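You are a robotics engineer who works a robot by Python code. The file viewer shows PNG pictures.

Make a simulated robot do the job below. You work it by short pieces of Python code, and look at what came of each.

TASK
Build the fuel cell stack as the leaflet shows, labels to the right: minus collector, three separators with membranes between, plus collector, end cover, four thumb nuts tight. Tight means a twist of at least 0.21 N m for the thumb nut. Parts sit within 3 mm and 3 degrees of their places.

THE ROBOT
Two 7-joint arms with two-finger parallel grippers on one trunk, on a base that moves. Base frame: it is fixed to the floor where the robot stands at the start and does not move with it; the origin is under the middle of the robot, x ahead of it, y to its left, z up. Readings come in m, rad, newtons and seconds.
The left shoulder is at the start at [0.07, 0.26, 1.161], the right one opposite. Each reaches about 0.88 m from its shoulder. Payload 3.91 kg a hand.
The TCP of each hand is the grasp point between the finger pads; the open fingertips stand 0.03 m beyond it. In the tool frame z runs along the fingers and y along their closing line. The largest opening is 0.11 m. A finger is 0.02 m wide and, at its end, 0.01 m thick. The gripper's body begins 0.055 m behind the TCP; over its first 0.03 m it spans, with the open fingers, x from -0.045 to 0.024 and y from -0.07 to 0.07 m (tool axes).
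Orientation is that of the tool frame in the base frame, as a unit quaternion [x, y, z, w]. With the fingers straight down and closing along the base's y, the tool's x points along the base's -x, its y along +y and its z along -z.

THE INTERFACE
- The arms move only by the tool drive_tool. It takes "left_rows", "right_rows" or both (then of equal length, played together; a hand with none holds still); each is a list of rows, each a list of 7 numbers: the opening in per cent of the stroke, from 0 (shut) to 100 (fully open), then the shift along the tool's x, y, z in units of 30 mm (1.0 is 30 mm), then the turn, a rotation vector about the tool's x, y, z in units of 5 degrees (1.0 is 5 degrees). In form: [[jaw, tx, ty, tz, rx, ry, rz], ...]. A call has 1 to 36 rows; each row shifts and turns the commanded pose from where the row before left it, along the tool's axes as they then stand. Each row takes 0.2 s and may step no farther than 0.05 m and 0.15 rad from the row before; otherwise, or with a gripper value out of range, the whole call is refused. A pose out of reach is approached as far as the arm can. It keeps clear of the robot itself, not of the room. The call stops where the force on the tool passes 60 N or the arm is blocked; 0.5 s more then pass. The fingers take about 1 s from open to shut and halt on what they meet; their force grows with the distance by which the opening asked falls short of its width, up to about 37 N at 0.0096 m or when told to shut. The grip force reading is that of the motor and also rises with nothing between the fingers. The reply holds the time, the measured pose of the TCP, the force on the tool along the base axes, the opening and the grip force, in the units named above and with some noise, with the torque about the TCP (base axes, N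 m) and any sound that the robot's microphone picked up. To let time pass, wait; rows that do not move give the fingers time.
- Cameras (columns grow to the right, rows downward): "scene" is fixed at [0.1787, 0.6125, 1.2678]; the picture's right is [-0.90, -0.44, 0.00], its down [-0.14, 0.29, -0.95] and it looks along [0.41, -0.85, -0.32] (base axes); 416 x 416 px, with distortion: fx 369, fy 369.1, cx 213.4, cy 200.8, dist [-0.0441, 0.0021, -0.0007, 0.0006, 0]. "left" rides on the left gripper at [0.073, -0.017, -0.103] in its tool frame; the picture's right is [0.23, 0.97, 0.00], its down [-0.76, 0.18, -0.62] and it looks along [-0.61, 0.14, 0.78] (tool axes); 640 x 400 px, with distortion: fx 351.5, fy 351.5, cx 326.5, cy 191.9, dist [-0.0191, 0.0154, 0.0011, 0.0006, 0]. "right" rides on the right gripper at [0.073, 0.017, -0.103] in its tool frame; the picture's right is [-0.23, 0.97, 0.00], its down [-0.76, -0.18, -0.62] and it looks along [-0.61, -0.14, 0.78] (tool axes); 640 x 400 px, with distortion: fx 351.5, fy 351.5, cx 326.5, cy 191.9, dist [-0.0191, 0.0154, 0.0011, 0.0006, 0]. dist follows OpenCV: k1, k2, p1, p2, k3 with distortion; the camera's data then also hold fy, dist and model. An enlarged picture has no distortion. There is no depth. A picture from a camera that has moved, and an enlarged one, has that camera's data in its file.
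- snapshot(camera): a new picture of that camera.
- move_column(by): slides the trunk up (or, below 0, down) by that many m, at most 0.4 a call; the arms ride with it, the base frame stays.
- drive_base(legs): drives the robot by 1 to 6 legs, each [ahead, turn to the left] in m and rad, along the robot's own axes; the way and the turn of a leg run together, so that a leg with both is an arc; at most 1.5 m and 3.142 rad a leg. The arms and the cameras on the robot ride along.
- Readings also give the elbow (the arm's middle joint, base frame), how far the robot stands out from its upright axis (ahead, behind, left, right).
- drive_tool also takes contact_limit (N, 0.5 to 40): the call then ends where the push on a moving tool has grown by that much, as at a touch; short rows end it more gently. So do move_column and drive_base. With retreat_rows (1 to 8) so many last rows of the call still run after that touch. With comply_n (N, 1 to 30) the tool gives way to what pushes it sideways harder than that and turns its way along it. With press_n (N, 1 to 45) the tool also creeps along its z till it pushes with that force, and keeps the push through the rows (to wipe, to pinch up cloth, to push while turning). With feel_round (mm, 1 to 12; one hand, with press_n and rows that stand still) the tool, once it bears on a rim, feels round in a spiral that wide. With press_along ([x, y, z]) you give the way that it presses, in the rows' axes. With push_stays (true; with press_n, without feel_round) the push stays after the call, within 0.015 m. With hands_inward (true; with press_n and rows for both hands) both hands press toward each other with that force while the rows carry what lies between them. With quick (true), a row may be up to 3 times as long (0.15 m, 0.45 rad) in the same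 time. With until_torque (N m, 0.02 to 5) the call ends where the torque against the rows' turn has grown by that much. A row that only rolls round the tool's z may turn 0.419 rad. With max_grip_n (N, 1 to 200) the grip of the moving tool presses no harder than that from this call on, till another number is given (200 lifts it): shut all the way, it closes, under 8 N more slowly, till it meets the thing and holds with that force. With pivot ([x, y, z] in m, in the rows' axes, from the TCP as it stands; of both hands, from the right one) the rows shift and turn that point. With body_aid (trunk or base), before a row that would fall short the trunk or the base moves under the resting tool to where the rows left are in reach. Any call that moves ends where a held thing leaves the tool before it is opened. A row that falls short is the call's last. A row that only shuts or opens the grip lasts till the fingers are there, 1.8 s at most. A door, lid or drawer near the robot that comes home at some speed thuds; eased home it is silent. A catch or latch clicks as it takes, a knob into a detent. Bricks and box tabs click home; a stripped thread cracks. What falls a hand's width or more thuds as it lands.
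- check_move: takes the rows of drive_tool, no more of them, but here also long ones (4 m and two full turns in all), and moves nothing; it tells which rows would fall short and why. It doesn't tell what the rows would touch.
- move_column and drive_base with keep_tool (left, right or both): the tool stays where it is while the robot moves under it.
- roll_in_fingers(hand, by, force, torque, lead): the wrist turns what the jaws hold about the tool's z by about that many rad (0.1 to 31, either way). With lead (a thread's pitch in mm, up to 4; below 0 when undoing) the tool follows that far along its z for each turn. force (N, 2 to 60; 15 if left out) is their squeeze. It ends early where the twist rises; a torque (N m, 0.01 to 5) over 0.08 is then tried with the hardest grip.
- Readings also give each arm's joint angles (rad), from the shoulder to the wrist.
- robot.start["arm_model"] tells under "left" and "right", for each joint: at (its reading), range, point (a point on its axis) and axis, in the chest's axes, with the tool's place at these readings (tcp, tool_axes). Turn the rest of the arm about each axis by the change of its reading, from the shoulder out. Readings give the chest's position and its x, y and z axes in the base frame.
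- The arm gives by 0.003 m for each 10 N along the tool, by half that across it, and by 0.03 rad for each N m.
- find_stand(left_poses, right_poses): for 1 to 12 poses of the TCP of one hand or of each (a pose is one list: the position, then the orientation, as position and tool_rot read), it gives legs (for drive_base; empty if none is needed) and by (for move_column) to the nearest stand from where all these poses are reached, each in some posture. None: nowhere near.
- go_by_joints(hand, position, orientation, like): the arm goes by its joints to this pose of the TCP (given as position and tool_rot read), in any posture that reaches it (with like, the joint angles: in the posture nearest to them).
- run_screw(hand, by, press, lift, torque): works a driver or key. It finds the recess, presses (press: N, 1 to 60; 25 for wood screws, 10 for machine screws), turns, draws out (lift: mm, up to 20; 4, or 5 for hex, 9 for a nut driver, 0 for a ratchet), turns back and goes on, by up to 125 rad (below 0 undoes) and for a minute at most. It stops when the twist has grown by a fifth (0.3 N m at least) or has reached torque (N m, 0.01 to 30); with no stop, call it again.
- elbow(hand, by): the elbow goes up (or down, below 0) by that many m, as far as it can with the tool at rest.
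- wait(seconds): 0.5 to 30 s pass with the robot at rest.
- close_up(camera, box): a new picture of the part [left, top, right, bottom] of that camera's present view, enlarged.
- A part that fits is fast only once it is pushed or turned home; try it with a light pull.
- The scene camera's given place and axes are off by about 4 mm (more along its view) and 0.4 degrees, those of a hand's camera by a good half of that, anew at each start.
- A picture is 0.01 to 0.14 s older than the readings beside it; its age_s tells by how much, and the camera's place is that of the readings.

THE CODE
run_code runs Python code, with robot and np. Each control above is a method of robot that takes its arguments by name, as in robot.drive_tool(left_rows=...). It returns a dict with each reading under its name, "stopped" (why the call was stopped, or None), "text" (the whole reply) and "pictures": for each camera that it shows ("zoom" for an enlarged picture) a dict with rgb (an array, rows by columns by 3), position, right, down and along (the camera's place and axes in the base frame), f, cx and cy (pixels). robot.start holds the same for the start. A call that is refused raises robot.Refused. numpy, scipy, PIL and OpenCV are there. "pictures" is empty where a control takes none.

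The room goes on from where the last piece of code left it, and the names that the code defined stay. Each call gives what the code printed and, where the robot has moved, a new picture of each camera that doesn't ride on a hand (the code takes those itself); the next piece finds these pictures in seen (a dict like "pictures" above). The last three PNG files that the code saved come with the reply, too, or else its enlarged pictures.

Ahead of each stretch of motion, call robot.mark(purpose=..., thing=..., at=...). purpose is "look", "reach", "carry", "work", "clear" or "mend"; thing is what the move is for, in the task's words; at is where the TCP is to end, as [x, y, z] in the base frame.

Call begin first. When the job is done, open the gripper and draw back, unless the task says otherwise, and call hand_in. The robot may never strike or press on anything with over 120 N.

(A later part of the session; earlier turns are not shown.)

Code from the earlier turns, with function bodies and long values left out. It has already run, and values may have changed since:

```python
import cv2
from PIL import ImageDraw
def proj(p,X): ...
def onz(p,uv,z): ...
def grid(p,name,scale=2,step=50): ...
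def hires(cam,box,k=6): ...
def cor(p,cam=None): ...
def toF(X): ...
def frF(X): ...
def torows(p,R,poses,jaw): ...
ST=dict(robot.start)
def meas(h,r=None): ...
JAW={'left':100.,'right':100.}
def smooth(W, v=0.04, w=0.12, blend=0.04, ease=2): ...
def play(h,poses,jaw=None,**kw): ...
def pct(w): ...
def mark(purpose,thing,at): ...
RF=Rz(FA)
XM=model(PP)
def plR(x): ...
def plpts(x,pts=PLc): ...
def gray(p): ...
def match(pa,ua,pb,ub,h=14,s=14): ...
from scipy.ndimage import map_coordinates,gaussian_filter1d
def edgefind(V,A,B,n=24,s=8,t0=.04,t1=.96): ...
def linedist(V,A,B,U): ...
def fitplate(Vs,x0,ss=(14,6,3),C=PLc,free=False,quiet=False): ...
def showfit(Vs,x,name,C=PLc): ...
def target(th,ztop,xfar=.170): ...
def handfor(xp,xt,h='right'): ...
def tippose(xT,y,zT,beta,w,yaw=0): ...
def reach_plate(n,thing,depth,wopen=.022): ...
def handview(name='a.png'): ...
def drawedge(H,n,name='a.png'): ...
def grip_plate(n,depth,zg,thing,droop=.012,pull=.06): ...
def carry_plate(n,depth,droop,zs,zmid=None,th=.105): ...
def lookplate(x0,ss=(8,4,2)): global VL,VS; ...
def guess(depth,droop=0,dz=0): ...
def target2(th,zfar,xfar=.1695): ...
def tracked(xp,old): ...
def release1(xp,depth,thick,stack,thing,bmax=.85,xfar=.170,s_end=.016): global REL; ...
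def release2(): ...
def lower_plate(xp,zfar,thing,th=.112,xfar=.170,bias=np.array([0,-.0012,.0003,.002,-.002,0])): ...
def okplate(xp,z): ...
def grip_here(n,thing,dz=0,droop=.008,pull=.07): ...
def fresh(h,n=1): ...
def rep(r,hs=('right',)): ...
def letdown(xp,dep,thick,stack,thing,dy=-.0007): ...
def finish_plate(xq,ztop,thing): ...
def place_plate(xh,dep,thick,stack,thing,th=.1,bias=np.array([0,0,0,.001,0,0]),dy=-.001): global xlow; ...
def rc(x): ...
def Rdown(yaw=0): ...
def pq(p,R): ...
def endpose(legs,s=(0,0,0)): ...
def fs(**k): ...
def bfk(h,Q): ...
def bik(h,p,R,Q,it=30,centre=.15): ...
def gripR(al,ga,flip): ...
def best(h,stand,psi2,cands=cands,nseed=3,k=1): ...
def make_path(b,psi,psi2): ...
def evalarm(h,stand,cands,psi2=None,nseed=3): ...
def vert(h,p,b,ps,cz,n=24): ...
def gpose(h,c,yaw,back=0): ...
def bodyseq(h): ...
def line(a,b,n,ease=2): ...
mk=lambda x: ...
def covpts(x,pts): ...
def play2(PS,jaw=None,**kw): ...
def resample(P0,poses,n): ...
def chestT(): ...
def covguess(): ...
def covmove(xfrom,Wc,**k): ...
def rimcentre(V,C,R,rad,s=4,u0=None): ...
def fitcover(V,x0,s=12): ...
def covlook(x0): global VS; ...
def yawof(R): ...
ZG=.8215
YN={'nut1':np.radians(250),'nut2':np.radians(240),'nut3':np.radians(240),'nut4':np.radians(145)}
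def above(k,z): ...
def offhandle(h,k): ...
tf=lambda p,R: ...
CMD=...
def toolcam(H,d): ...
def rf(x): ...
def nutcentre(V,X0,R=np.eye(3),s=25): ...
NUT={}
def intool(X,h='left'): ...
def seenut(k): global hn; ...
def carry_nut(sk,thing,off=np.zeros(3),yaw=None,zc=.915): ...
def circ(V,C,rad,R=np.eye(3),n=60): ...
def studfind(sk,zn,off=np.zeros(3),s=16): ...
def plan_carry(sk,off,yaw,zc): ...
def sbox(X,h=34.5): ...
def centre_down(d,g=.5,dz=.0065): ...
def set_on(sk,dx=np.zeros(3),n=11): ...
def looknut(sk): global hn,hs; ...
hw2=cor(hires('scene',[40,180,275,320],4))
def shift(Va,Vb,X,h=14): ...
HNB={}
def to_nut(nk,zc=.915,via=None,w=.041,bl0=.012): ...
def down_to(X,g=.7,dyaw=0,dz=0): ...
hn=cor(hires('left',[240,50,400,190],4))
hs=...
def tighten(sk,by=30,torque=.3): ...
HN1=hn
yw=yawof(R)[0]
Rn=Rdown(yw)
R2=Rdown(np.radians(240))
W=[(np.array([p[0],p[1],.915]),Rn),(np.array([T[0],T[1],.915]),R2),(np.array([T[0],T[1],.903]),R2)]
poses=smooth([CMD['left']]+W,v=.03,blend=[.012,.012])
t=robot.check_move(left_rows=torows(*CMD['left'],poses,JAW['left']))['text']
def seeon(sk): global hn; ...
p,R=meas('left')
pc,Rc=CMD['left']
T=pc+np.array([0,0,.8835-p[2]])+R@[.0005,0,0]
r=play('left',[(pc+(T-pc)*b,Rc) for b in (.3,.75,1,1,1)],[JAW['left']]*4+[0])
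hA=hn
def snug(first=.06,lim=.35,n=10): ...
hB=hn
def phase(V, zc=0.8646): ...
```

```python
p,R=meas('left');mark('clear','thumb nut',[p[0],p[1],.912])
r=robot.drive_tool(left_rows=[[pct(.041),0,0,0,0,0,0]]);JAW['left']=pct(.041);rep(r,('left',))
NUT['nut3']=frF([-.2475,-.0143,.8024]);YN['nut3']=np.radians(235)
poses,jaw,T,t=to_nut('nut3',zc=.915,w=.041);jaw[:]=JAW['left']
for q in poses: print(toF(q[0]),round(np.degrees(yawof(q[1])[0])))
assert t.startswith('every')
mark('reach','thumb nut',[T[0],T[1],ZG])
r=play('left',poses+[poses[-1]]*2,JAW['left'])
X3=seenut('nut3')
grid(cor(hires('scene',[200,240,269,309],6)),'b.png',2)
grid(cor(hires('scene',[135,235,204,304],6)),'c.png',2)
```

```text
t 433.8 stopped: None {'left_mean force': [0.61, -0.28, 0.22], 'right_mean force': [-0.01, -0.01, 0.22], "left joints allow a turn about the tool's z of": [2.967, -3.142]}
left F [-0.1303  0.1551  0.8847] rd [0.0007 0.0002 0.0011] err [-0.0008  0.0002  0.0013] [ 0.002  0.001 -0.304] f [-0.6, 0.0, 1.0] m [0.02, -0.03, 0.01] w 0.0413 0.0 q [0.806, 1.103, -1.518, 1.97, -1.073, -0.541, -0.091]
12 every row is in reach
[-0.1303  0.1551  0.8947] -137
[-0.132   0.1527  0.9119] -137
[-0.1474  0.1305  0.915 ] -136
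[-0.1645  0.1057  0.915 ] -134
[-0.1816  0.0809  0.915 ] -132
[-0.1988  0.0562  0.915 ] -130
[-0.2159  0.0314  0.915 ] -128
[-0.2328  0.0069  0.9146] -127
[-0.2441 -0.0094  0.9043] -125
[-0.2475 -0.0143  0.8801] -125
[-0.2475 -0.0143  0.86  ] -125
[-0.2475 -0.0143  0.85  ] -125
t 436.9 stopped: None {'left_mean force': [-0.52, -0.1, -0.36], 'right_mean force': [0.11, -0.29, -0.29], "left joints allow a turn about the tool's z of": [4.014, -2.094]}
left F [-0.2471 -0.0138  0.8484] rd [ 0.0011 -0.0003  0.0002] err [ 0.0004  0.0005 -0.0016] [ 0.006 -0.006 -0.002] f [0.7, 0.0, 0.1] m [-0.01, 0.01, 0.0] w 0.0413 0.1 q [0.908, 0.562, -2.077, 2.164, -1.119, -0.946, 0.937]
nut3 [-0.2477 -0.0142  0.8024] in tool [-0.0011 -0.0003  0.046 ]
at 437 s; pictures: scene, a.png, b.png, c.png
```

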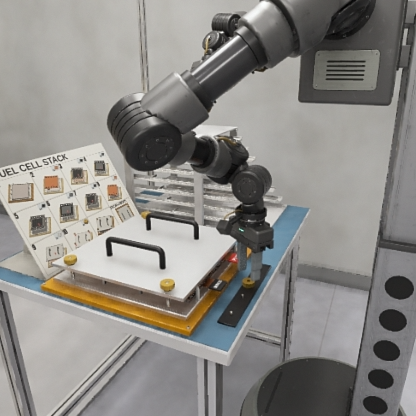

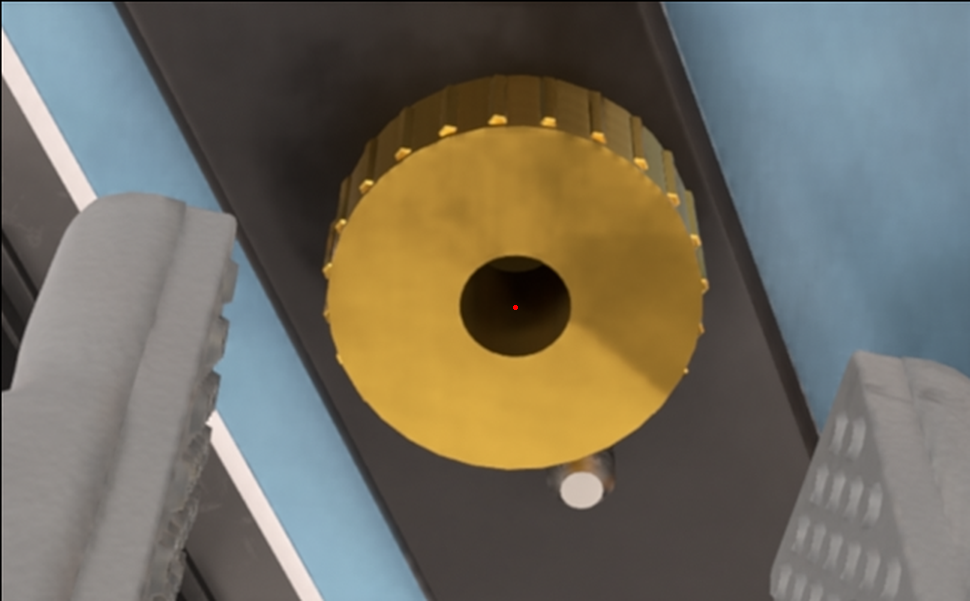

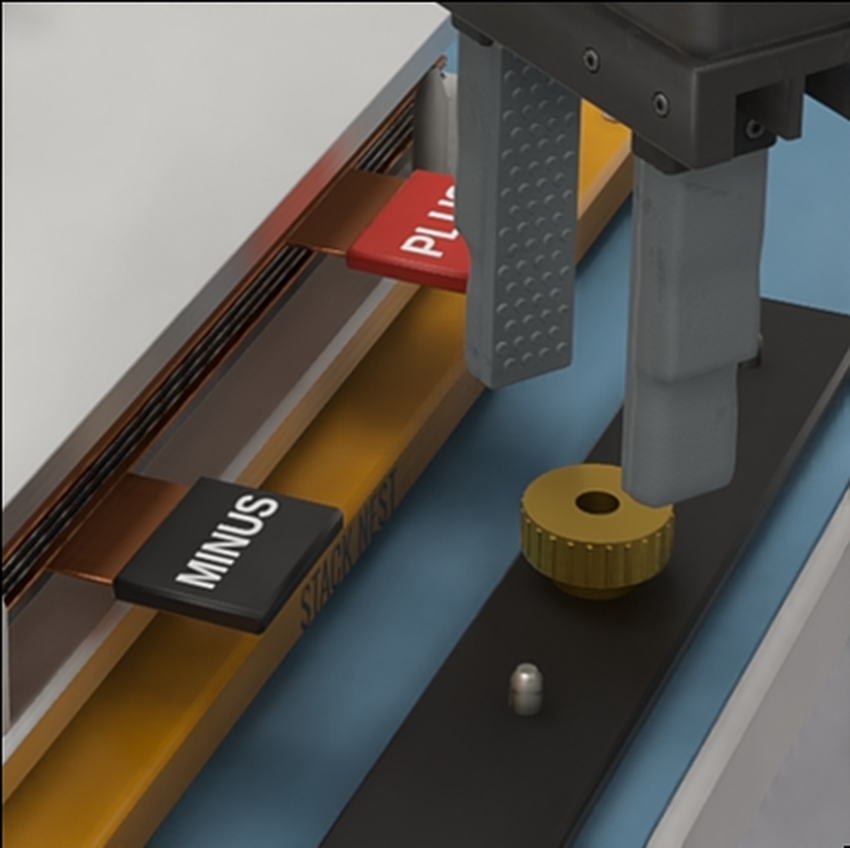

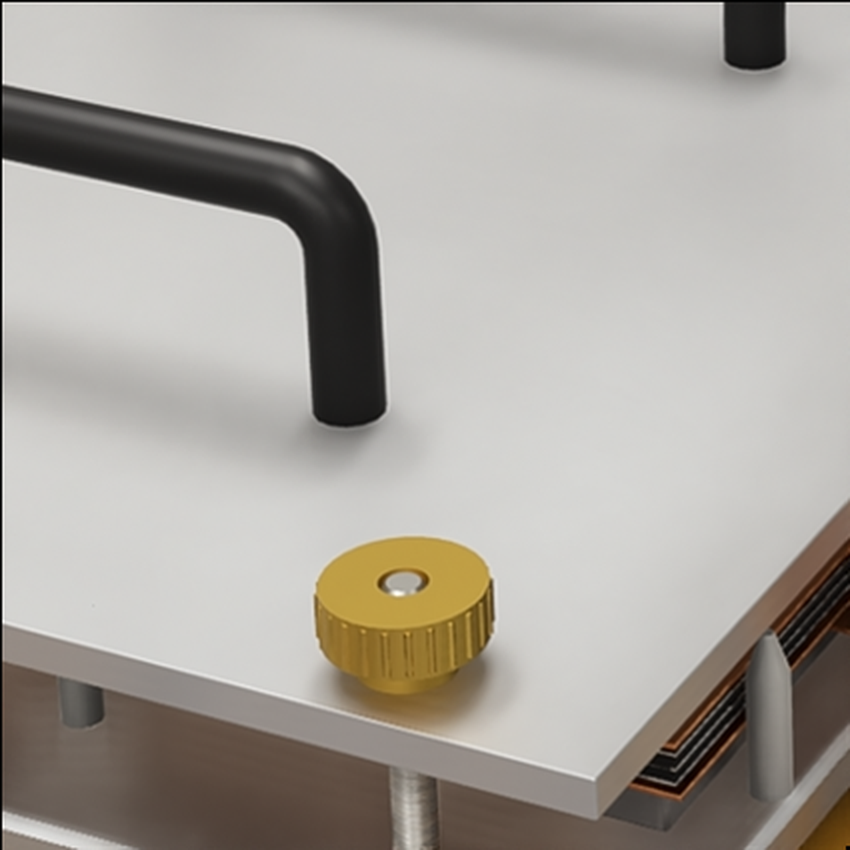

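```python
hw3=cor(hires('scene',[40,180,275,320],4))
def ribphase(V,C,z):
    a0=np.arctan2(*(V['position']-C)[1::-1]);A=a0+np.linspace(-.79,.79,200);g=gray(V).astype(float)
    s=np.mean([map_coordinates(g,proj(V,np.c_[C[0]+.015*np.cos(A),C[1]+.015*np.sin(A),0*A+zz])[:,::-1].T,order=3) for zz in np.linspace(z-.007,z-.002,8)],0)
    s=s-np.polyval(np.polyfit(A-a0,s,3),A-a0);return A,s
A,s2=ribphase(hw2,XM['studFL'],.8645);A,s3=ribphase(hw3,XM['studFL'],.8645)
sh=np.linspace(-.05,.05,101);print('rib shift',sh[np.argmax([np.corrcoef(s2[10:-10],np.interp(A+d,A,s3)[10:-10])[0,1] for d in sh])],'corr0',np.corrcoef(s2,s3)[0,1].round(3),'corr one rib on',[np.corrcoef(s2[40:-40],np.interp(A+d,A,s3)[40:-40])[0,1].round(3) for d in(-.262,0,.262)])
r=down_to(X3,.4,0,.0006);NUT['nut3']=X3;X3b=seenut('nut3')
```

```text
rib shift 0.0 corr0 0.91 corr one rib on [np.float64(0.213), np.float64(0.929), np.float64(-0.078)]
t 438.0 stopped: None {"left joints allow a turn about the tool's z of": [3.84, -2.269]}
left F [-0.2469 -0.0142  0.8224] rd [-0.0007  0.0008  0.0013] err [ 0.0008  0.0004 -0.0013] [ 0.005 -0.006 -0.003] f [-0.3, 0.1, 0.6] m [-0.01, 0.05, 0.04] w 0.0413 0.1 q [0.848, 0.583, -2.061, 2.072, -0.99, -0.948, 0.759]
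nut3 [-0.2473 -0.0141  0.8024] in tool [-0.0003 -0.0004  0.02  ]
at 438 s; pictures: scene, a.png
```

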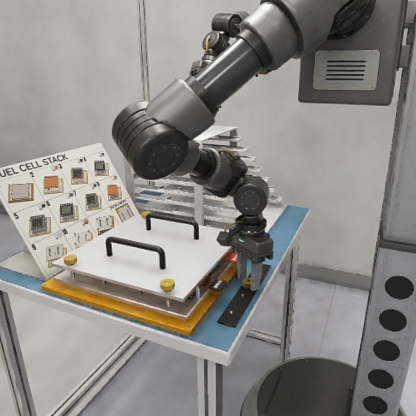

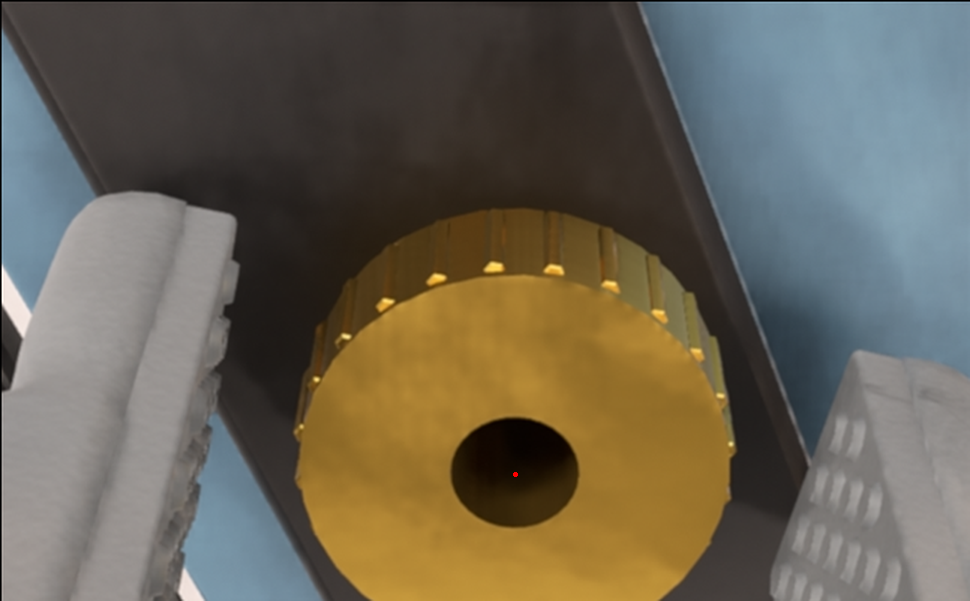

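```python
r=play('left',[CMD['left']],0)
assert .026<ST['left_width']<.029
hn=cor(hires('left',[240,50,400,190],4))
p,R=meas('left');un=rimcentre(hn,p+R@[0,0,.019],R,.0044,20);Xn=onz(hn,un,.8024);print('nut in tool',intool(Xn));ZN=intool(Xn)[2]
assert abs(intool(Xn)[0])<.0012
poses,T,t=plan_carry('studFR',RF@[0,-.0014,.0035],np.radians(235),.925)
for q in poses: print(toF(q[0]),round(np.degrees(yawof(q[1])[0])))
assert t.startswith('every')
mark('carry','thumb nut',[T[0],T[1],.889])
r=play('left',poses+[poses[-1]]*2,0)
hn=cor(hires('left',[240,50,400,190],4))
Xs,Xb=studfind('studFR',ZN,RF@[0,-.0012,0],s=30)
hs=cor(hires('scene',sbox(XM['studFR']),6));grid(hs,'b.png',2)
```

```text
t 438.6 stopped: None {'left_mean force': [0.04, -0.27, -0.14], 'right_mean force': [0.03, 0.15, 0.36], "left joints allow a turn about the tool's z of": [3.84, -2.269]}
left F [-0.2468 -0.0142  0.8223] rd [-0.0008  0.0008  0.0013] err [ 0.0009  0.0003 -0.0014] [ 0.005 -0.006 -0.003] f [0.3, -0.3, -0.4] m [-0.05, -0.02, 0.02] w 0.0279 37.4 q [0.848, 0.585, -2.061, 2.072, -0.99, -0.948, 0.757]
nut in tool [-0.0004 -0.0001  0.0199]
12 every row is in reach
[-0.2478 -0.0145  0.8337] -125
[-0.2478 -0.0145  0.8537] -125
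[-0.2475 -0.0148  0.8833] -125
[-0.243  -0.0203  0.9062] -125
[-0.2328 -0.0327  0.9201] -125
[-0.2168 -0.0521  0.925 ] -125
[-0.1977 -0.0752  0.925 ] -125
[-0.1786 -0.0984  0.925 ] -125
[-0.1596 -0.1215  0.925 ] -125
[-0.1405 -0.1447  0.925 ] -125
[-0.1302 -0.1571  0.9211] -125
[-0.13   -0.1574  0.9115] -125
t 441.5 stopped: None {'left_mean force': [0.26, -0.54, -1.13], 'right_mean force': [0.01, -0.01, -0.01], "left joints allow a turn about the tool's z of": [4.363, -1.745]}
left F [-0.1303 -0.1567  0.9097] rd [0.0011 0.0015 0.0012] err [-0.0004  0.0006 -0.0018] [ 0.005 -0.004 -0.002] f [0.4, -0.2, 0.6] m [0.02, 0.03, -0.01] w 0.0279 36.7 q [1.25, 0.134, -2.044, 1.963, -1.215, -0.492, 1.222]
nut in tool [-0.0004 -0.0002  0.0199] stud (hand frame) - model [-0.0008 -0.0014  0.    ] stud - nut bottom [-0.0003 -0.0007 -0.0088]
at 442 s; pictures: scene, a.png, b.png
```

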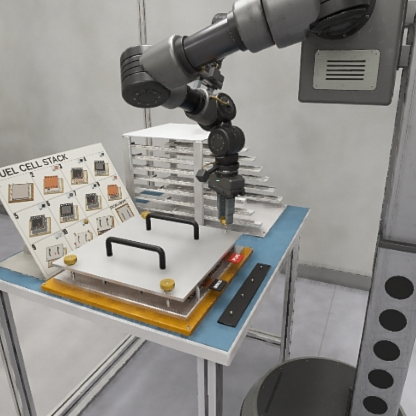

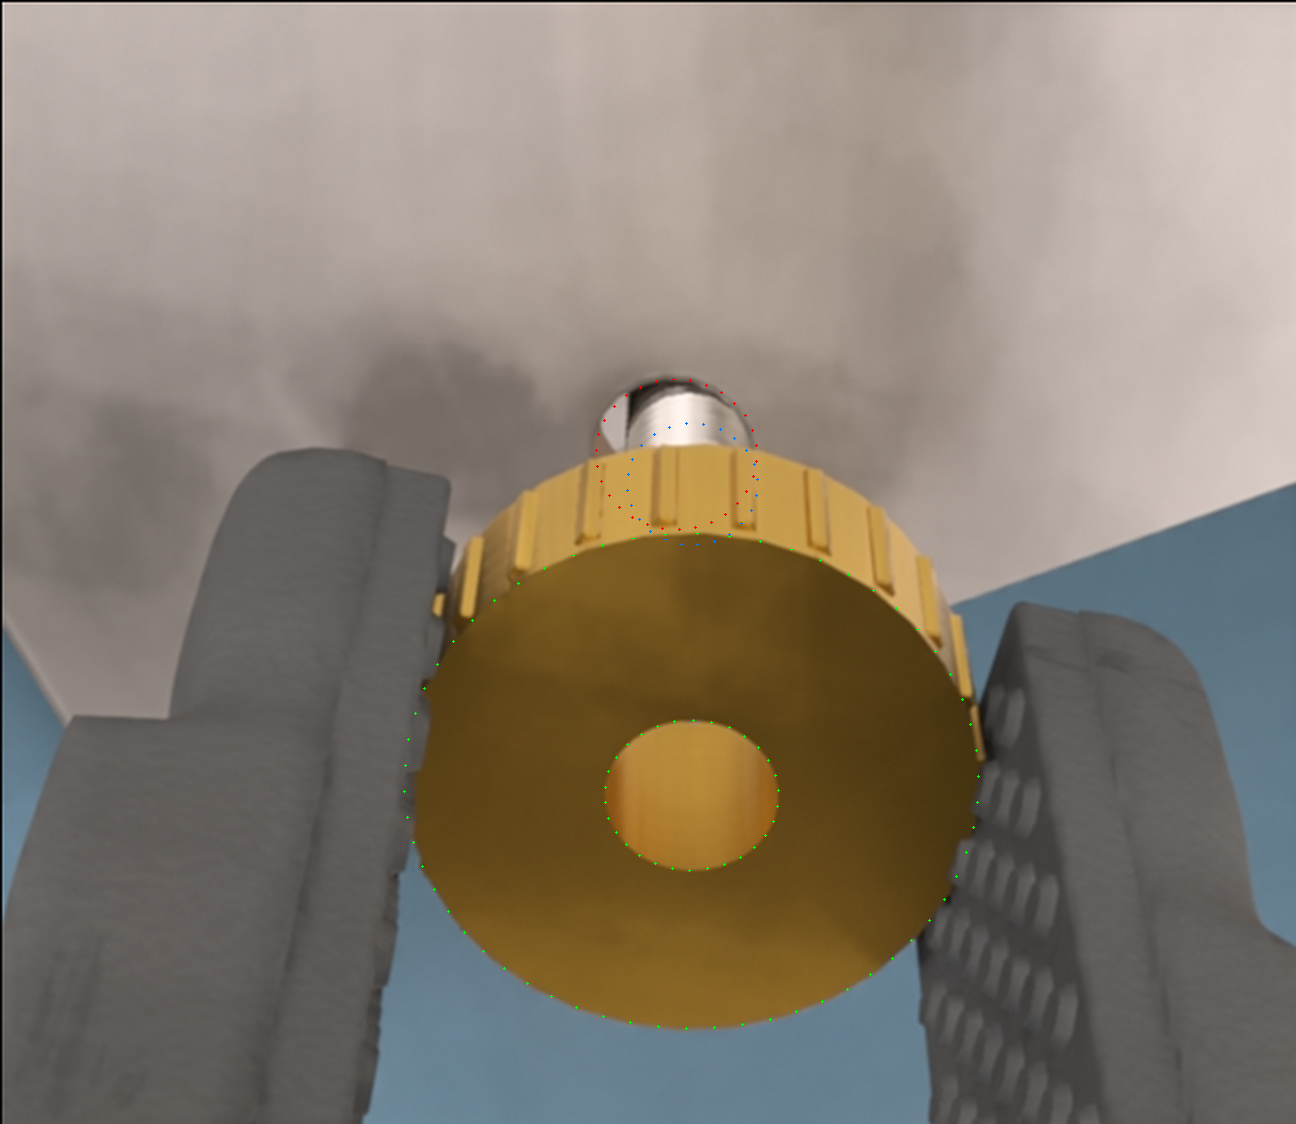

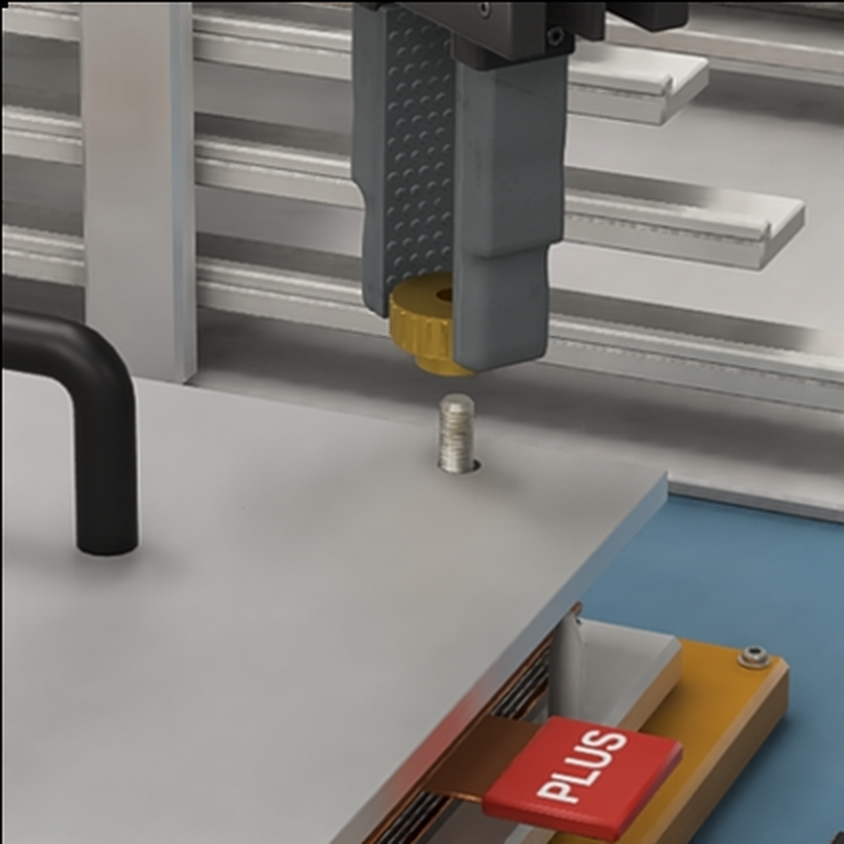

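```python
r=centre_down(RF@[-.0005,-.0002,0],g=1,dz=.0065)
offh=Xs-XM['studFR']
hn=cor(hires('left',[240,50,400,190],4))
Xs,Xb=studfind('studFR',ZN,offh,s=20)
d=Xs-Xb
if np.linalg.norm(d[:2])<.0008:
    r=set_on('studFR',n=12)
else:
    hs=cor(hires('scene',sbox(XM['studFR']),6));grid(hs,'b.png',2)
```

```text
t 442.5 stopped: None {"left joints allow a turn about the tool's z of": [4.363, -1.745]}
left F [-0.1304 -0.1574  0.9043] rd [ 0.001   0.0005 -0.0015] err [ 0.0001  0.0002 -0.0007] [ 0.004 -0.005 -0.004] f [0.1, -0.2, -1.1] m [-0.02, -0.01, 0.02] w 0.0279 37.2 q [1.236, 0.134, -2.049, 1.946, -1.204, -0.503, 1.204]
nut in tool [-0.0004 -0.0002  0.0199] stud (hand frame) - model [-0.0004 -0.0026  0.    ] stud - nut bottom [ 0.0001 -0.0011 -0.0035]
at 442 s; pictures: scene, a.png, b.png
```

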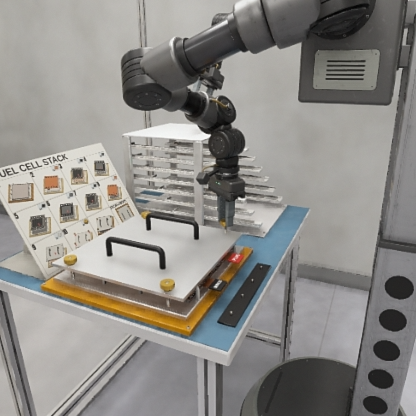

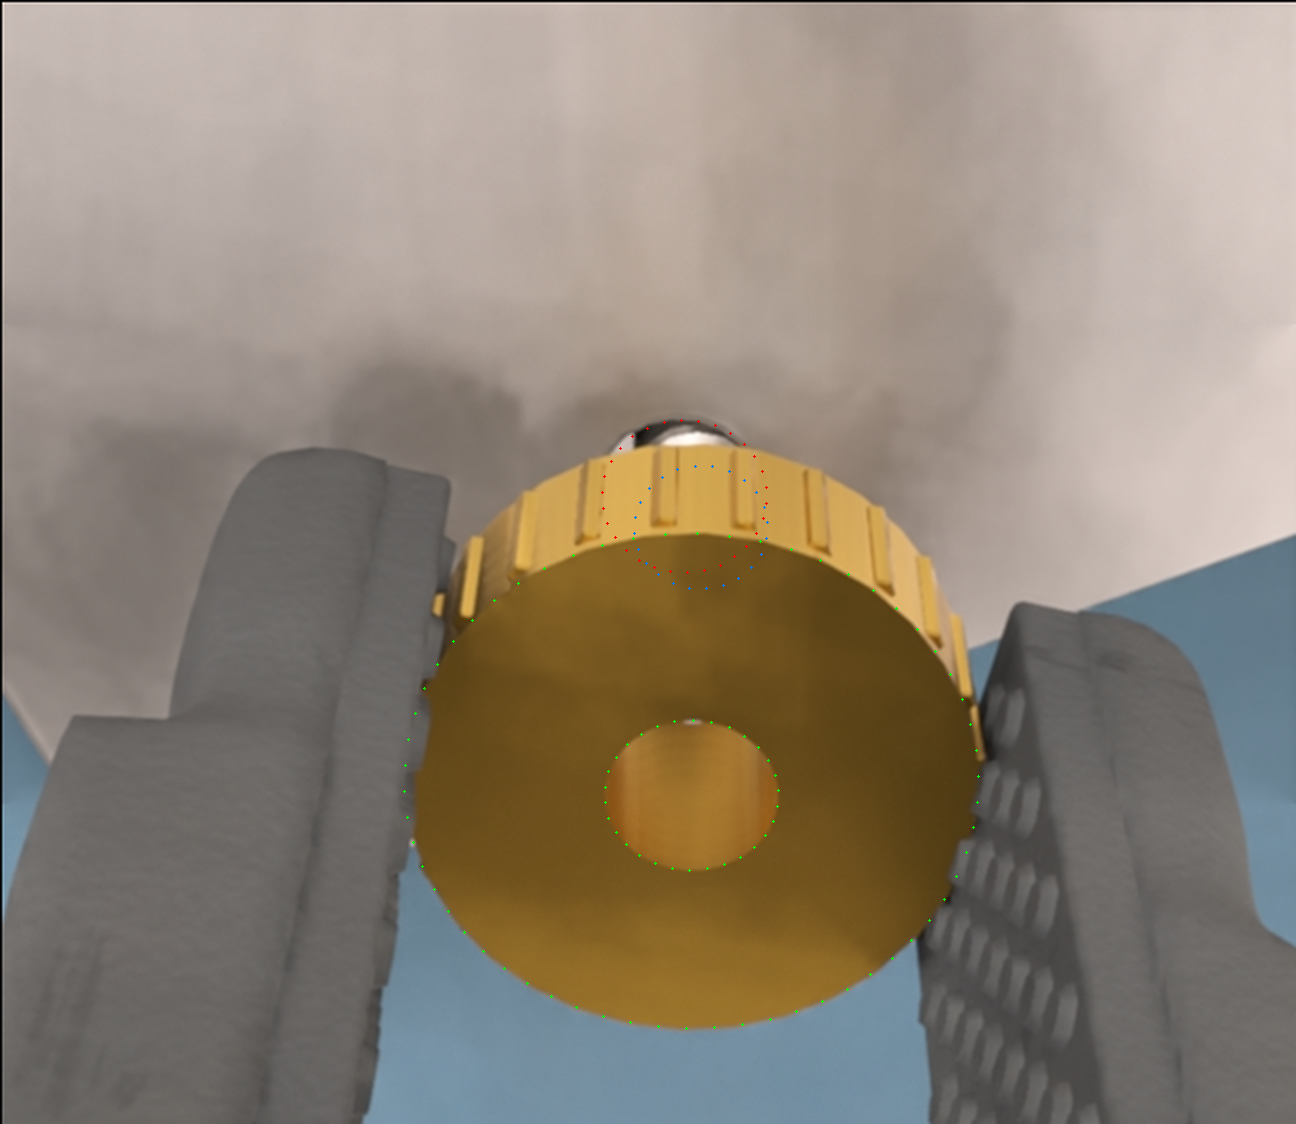

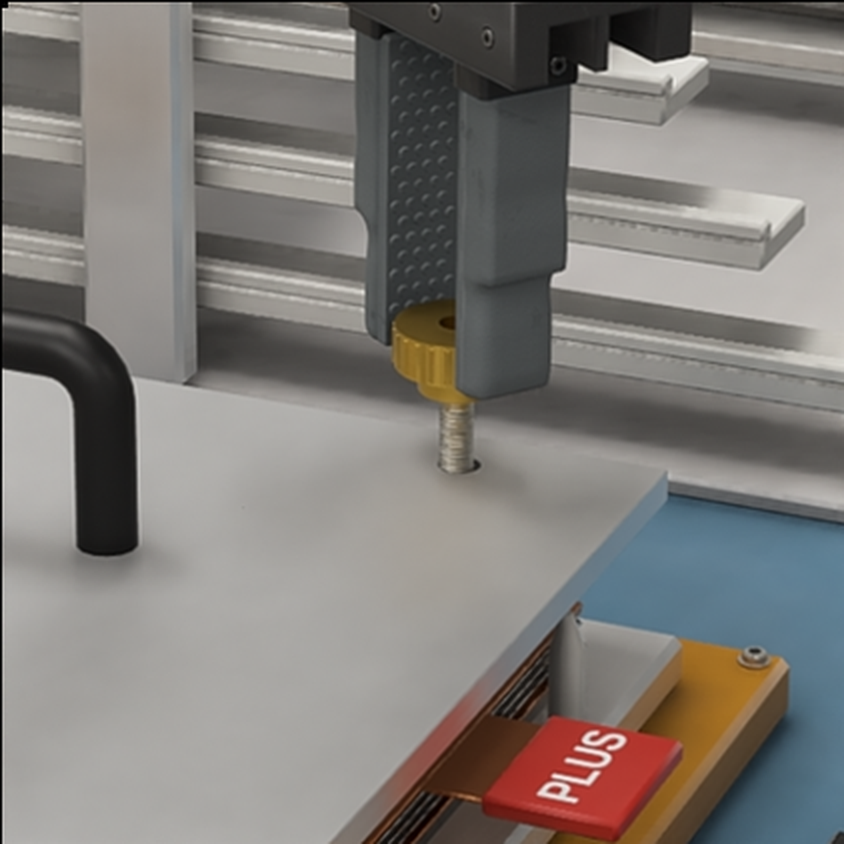

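```python
r=set_on('studFR',dx=RF@[0,-.0005,0],n=13)
```

```text
t 445.2 stopped: stopped in row 11 (left hand): the force on the tool changed by as much as was asked; the commanded pose now lies on the row's line, as far along as the tool got {"left joints allow a turn about the tool's z of": [4.189, -1.92], 'stopped in row 11 (left hand)': "the force on the tool changed by as much as was asked; the commanded pose now lies on the row's line, as far along as the tool got"}
left F [-0.1297 -0.1575  0.8892] rd [ 0.0003  0.0013 -0.0003] err [0.0008 0.0006 0.0037] [ 0.007 -0.002 -0.004] f [-0.3, 0.1, 0.3] m [0.02, 0.0, 0.0] w 0.0279 36.6 q [1.208, 0.136, -2.056, 1.901, -1.178, -0.511, 1.155]
at 445 s; pictures: scene, b.png, a.png
```

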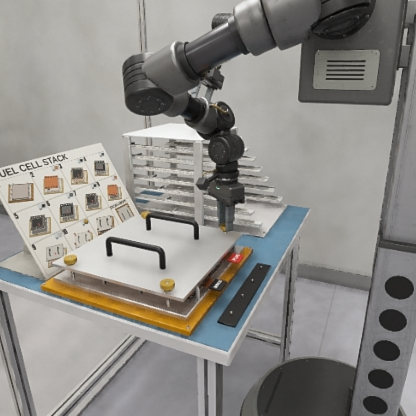

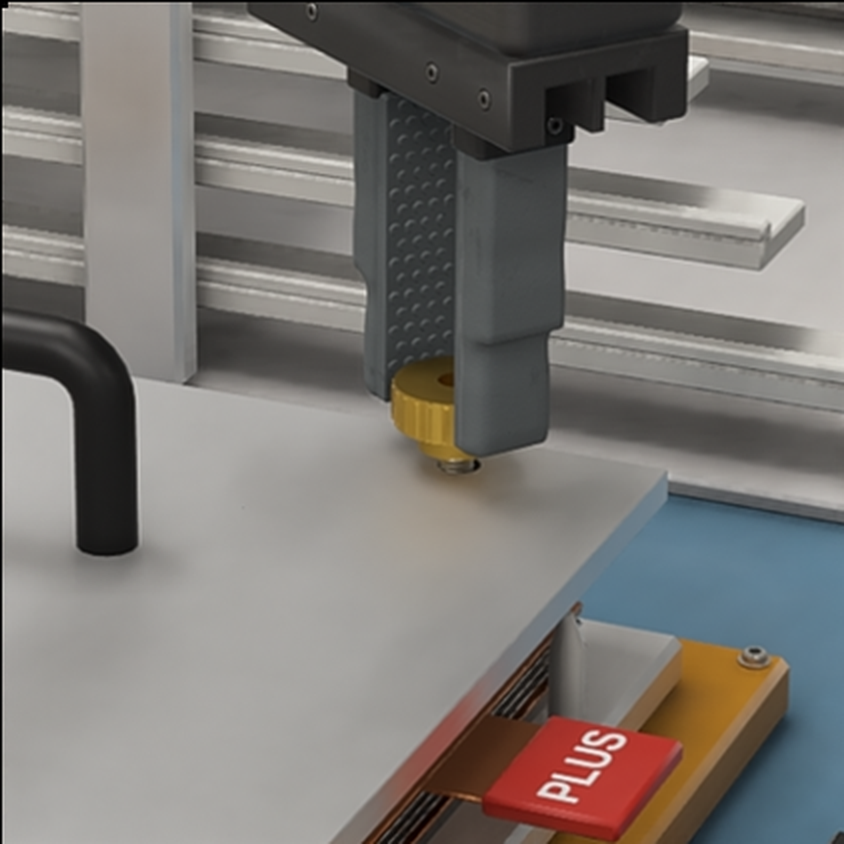

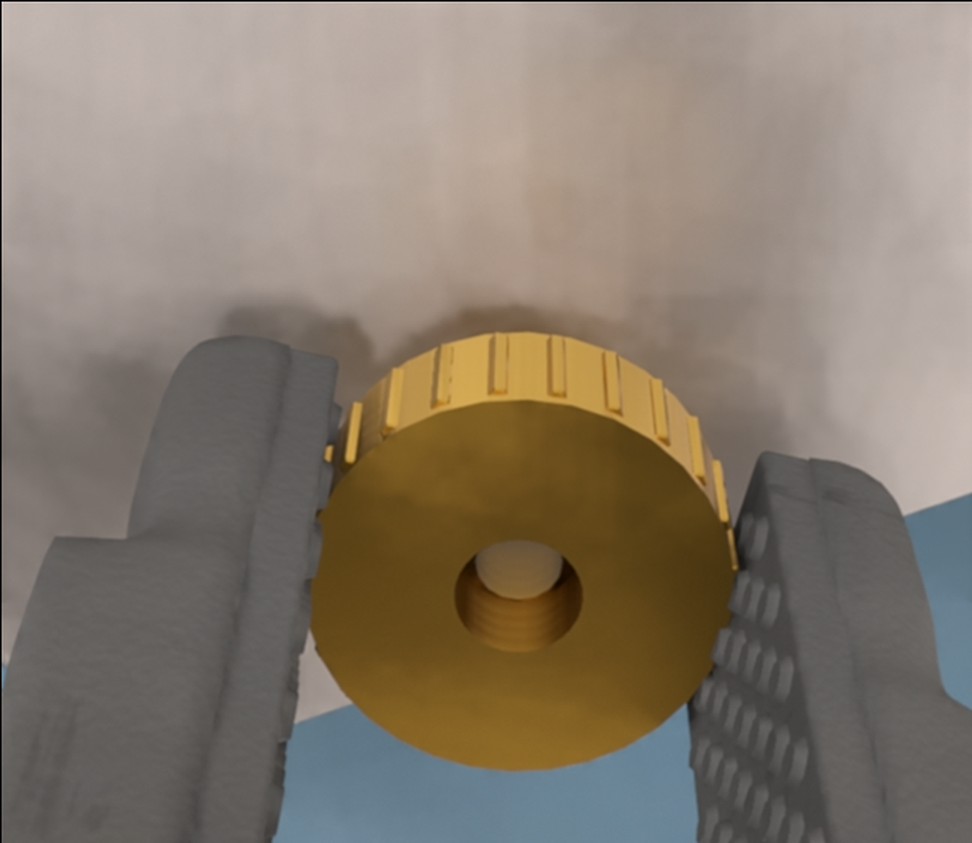

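```python
r=tighten('studFR',torque=.33)
HNB['FR']=cor(hires('left',[273,117,379,183],6));grid(HNB['FR'],'c.png',2)
```

```text
chest position: [0.2406, -0.3377, 1.3889]
chest axes: [[0.9998, 0.0175, -0.0001], [-0.0175, 0.9998, 0.0], [0.0001, 0.0, 1.0]]
fingers rolled: 24.504
strokes: 10
t 505.2 stopped: None {'left_mean force': [0.18, 0.57, 0.43], 'right_mean force': [-0.04, -0.26, -0.15], 'fingers rolled': 24.504, 'strokes': 10}
left F [-0.129  -0.1586  0.8828] rd [-0.001   0.0013 -0.0005] err [ 0.0007 -0.001  -0.0063] [ 0.007 -0.005 -1.472] f [0.4, -0.3, -0.2] m [0.04, -0.02, -0.02] w 0.0437 0.0 q [1.002, 0.213, -1.77, 1.857, -1.426, -0.639, -0.414]
yaw [150.4571   0.7507  -0.4074] elbow [0.6202, -0.0188, 1.1799]
at 505 s; pictures: scene, b.png, a.png, c.png
```

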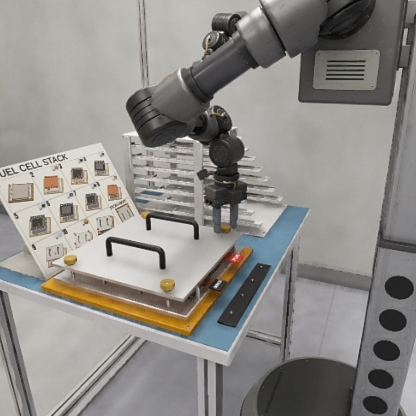

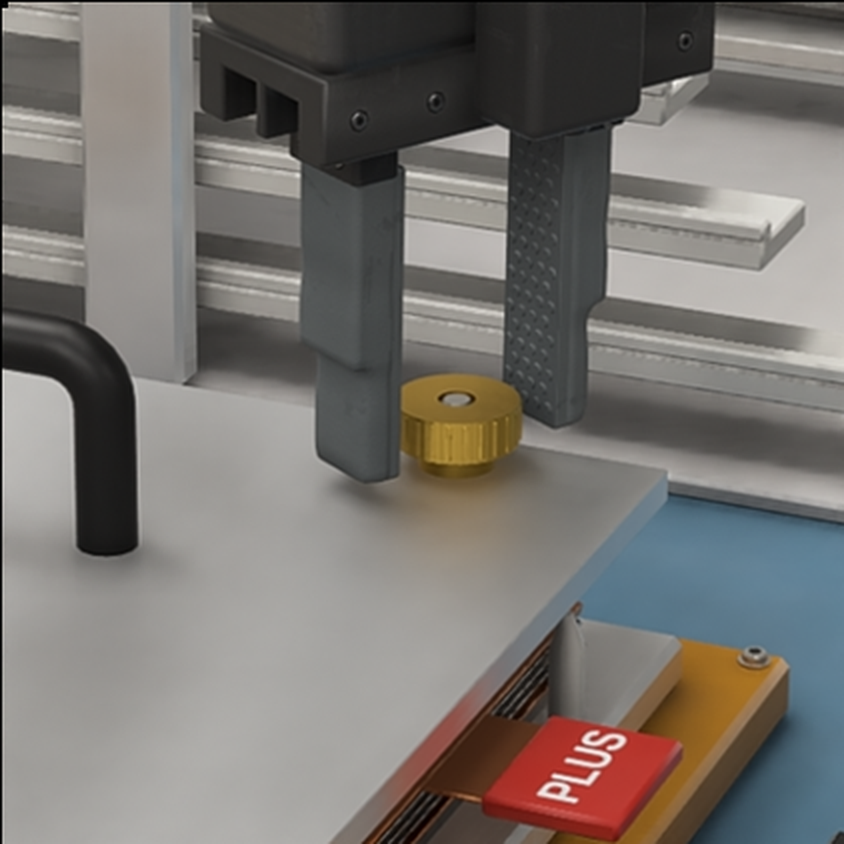

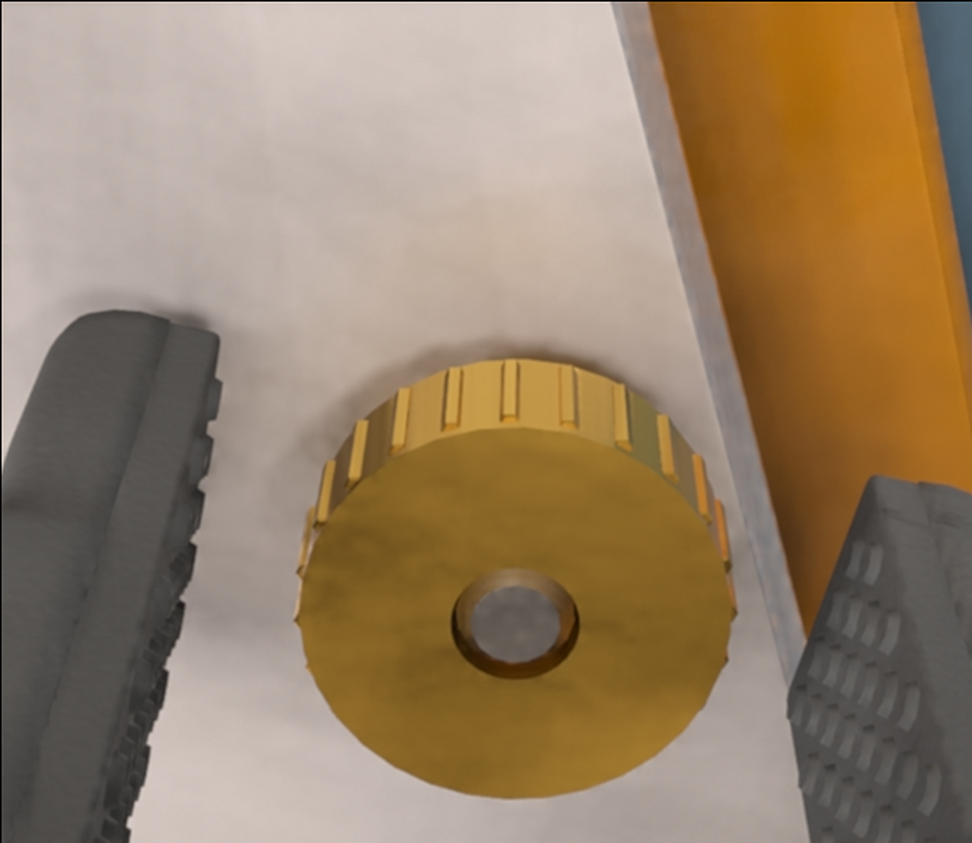

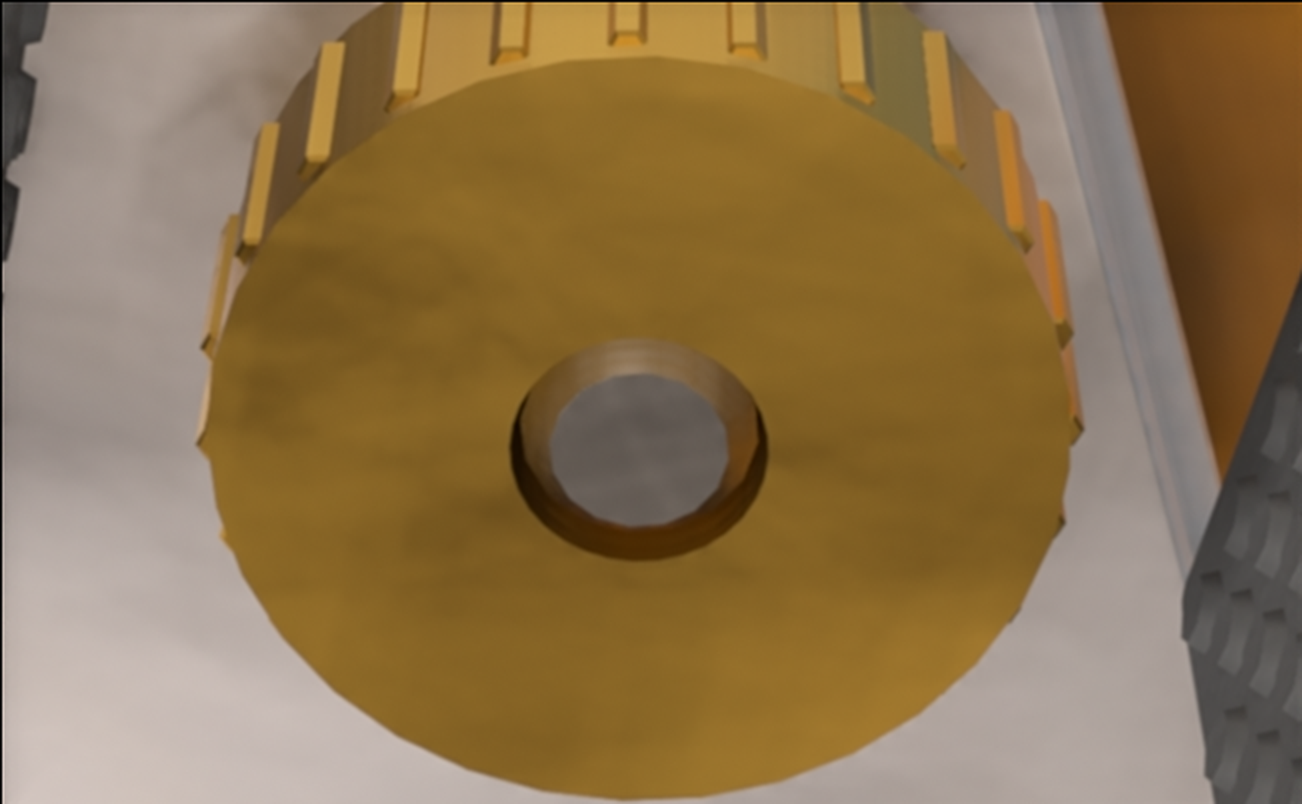

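```python
hsF0=hs
r=tighten('studFR',by=1.5,torque=.33)
A,s2=ribphase(hsF0,XM['studFR'],.8645);A,s3=ribphase(hs,XM['studFR'],.8645)
sh=np.linspace(-.13,.13,261);cs=[np.corrcoef(s2[20:-20],np.interp(A+d,A,s3)[20:-20])[0,1] for d in sh];print('rib shift',sh[np.argmax(cs)],max(cs))
```

```text
chest position: [0.2417, -0.3373, 1.3888]
chest axes: [[0.9998, 0.0175, -0.0002], [-0.0175, 0.9998, 0.0002], [0.0002, -0.0002, 1.0]]
fingers rolled: 1.501
strokes: 2
t 511.4 stopped: None {'left_mean force': [-0.88, -0.32, -0.02], 'right_mean force': [-0.01, 0.03, 0.02], 'fingers rolled': 1.501, 'strokes': 2}
left F [-0.1296 -0.1597  0.8816] rd [-0.0004  0.0006  0.0014] err [-0.0006 -0.0011 -0.0013] [ 0.028  0.003 -1.495] f [-0.7, -0.2, 0.5] m [-0.02, -0.01, 0.0] w 0.043 0.1 q [1.073, 0.185, -1.878, 1.868, -1.34, -0.599, -1.873]
yaw [64.7908 -0.6827 -0.7281] elbow [0.634, -0.0303, 1.2005]
rib shift -0.0010000000000000009 0.5790594898518139
at 511 s; pictures: scene, b.png, a.png
```

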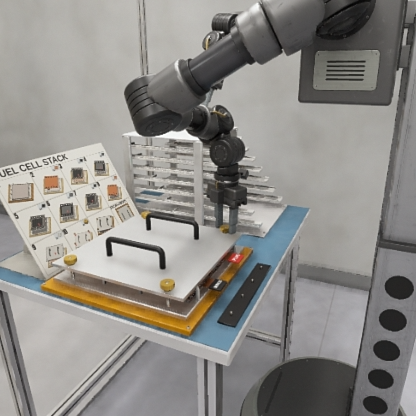

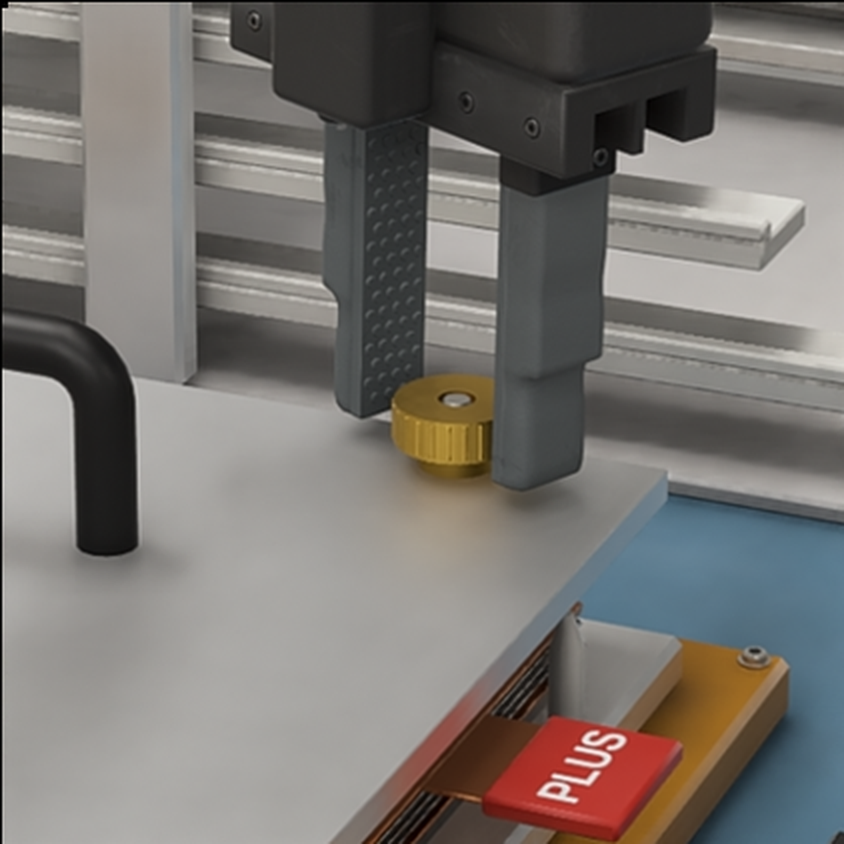

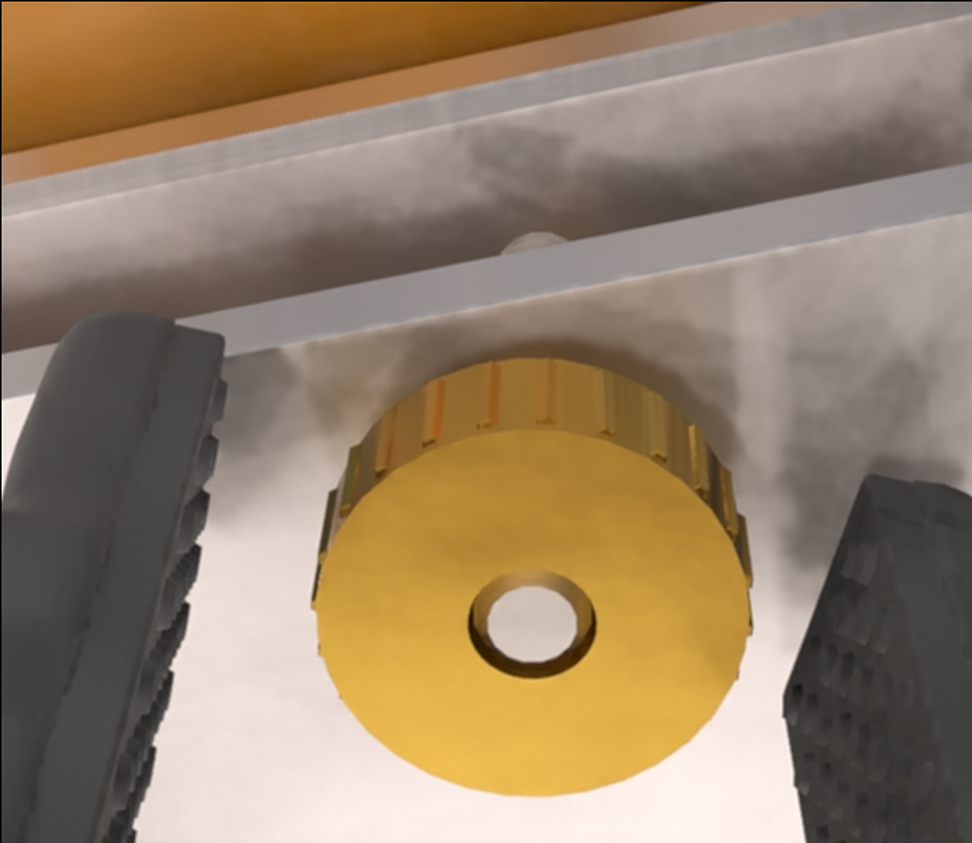

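```python
HNB['FR2']=cor(hires('left',[273,117,379,183],6));grid(HNB['FR2'],'c.png',2)
print('scene shift nut top',shift(hsF0,hs,XM['studFR']+RF@[0,-.014,0],h=8),'front',shift(hsF0,hs,XM['studFR']+RF@[0,.014,-.011],h=8),'stud',shift(hsF0,hs,XM['studFR'],h=6))
from scipy.optimize import minimize
def depth(V):
    zc=.8646;rgb=V['rgb'].astype(float)
    G=[cv2.GaussianBlur(rgb[...,c],(0,0),1.) for c in range(3)]
    sat=(rgb[...,0]-rgb[...,2])/(rgb[...,0]+1);m=np.zeros_like(sat,bool);m[140:300,240:410]=True;yy,xx=np.nonzero(m&(sat<.2));u0=np.array([np.median(xx),np.median(yy)])
    C=onz(V,u0,zc);a0=np.arctan2(*(C-V['position'])[1::-1])
    def edge(r0,A,w):
        rr=np.linspace(r0-w,r0+w,81);P=[]
        for a in A:
            Q=proj(V,C+np.c_[rr*np.cos(a),rr*np.sin(a),0*rr]);g=np.sqrt(sum(np.gradient(map_coordinates(Gc,[Q[:,1],Q[:,0]],order=1))**2 for Gc in G));k=g.argmax();s=slice(max(k-12,0),k+13);gg=np.clip(g[s]-g.max()*.5,0,None);r=(gg*rr[s]).sum()/gg.sum();P.append([r*np.cos(a),r*np.sin(a)])
        P=np.array(P);from scipy.optimize import least_squares
        return least_squares(lambda x:(np.linalg.norm(P*1e3-x[:2],axis=1)-x[2]),[0,0,r0*1e3],loss='cauchy',f_scale=.03).x
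    A=a0+np.linspace(-np.pi,np.pi,96,endpoint=False);f=edge(.003,A,.0005);h=edge(.0044,a0+np.linspace(-1.7,1.7,60),.00028)
    e=np.array([np.cos(a0),np.sin(a0)]);v=C-V['position'];tn=np.linalg.norm(v[:2])/-v[2]
    return f.round(3),h.round(3),'stud above nut top mm',round(((f[:2]-h[:2])@e)/tn,3),round(((f[:2]@e+f[2])-(h[:2]@e+h[2])+1.4)/tn,3)
for k in ('BR','BL1','FR','FR2'): print(k,depth(HNB[k]))
```

```text
scene shift nut top [0.33 0.3 ] front [-1.67 -0.31] stud [-0.13  0.04]
BR (array([-0.003, -0.18 ,  2.983]), array([-0.011, -0.235,  4.329]), 'stud above nut top mm', np.float64(-0.093), np.float64(-0.002))
BL1 (array([-0.01 , -0.193,  3.004]), array([-0.013, -0.221,  4.317]), 'stud above nut top mm', np.float64(-0.047), np.float64(0.095))
FR (array([-0.007,  0.002,  2.995]), array([-0.054,  0.011,  4.332]), 'stud above nut top mm', np.float64(-0.079), np.float64(0.026))
FR2 (array([0.004, 0.021, 2.975]), array([0.008, 0.062, 4.289]), 'stud above nut top mm', np.float64(-0.065), np.float64(0.07))
at 511 s; pictures: c.png
```

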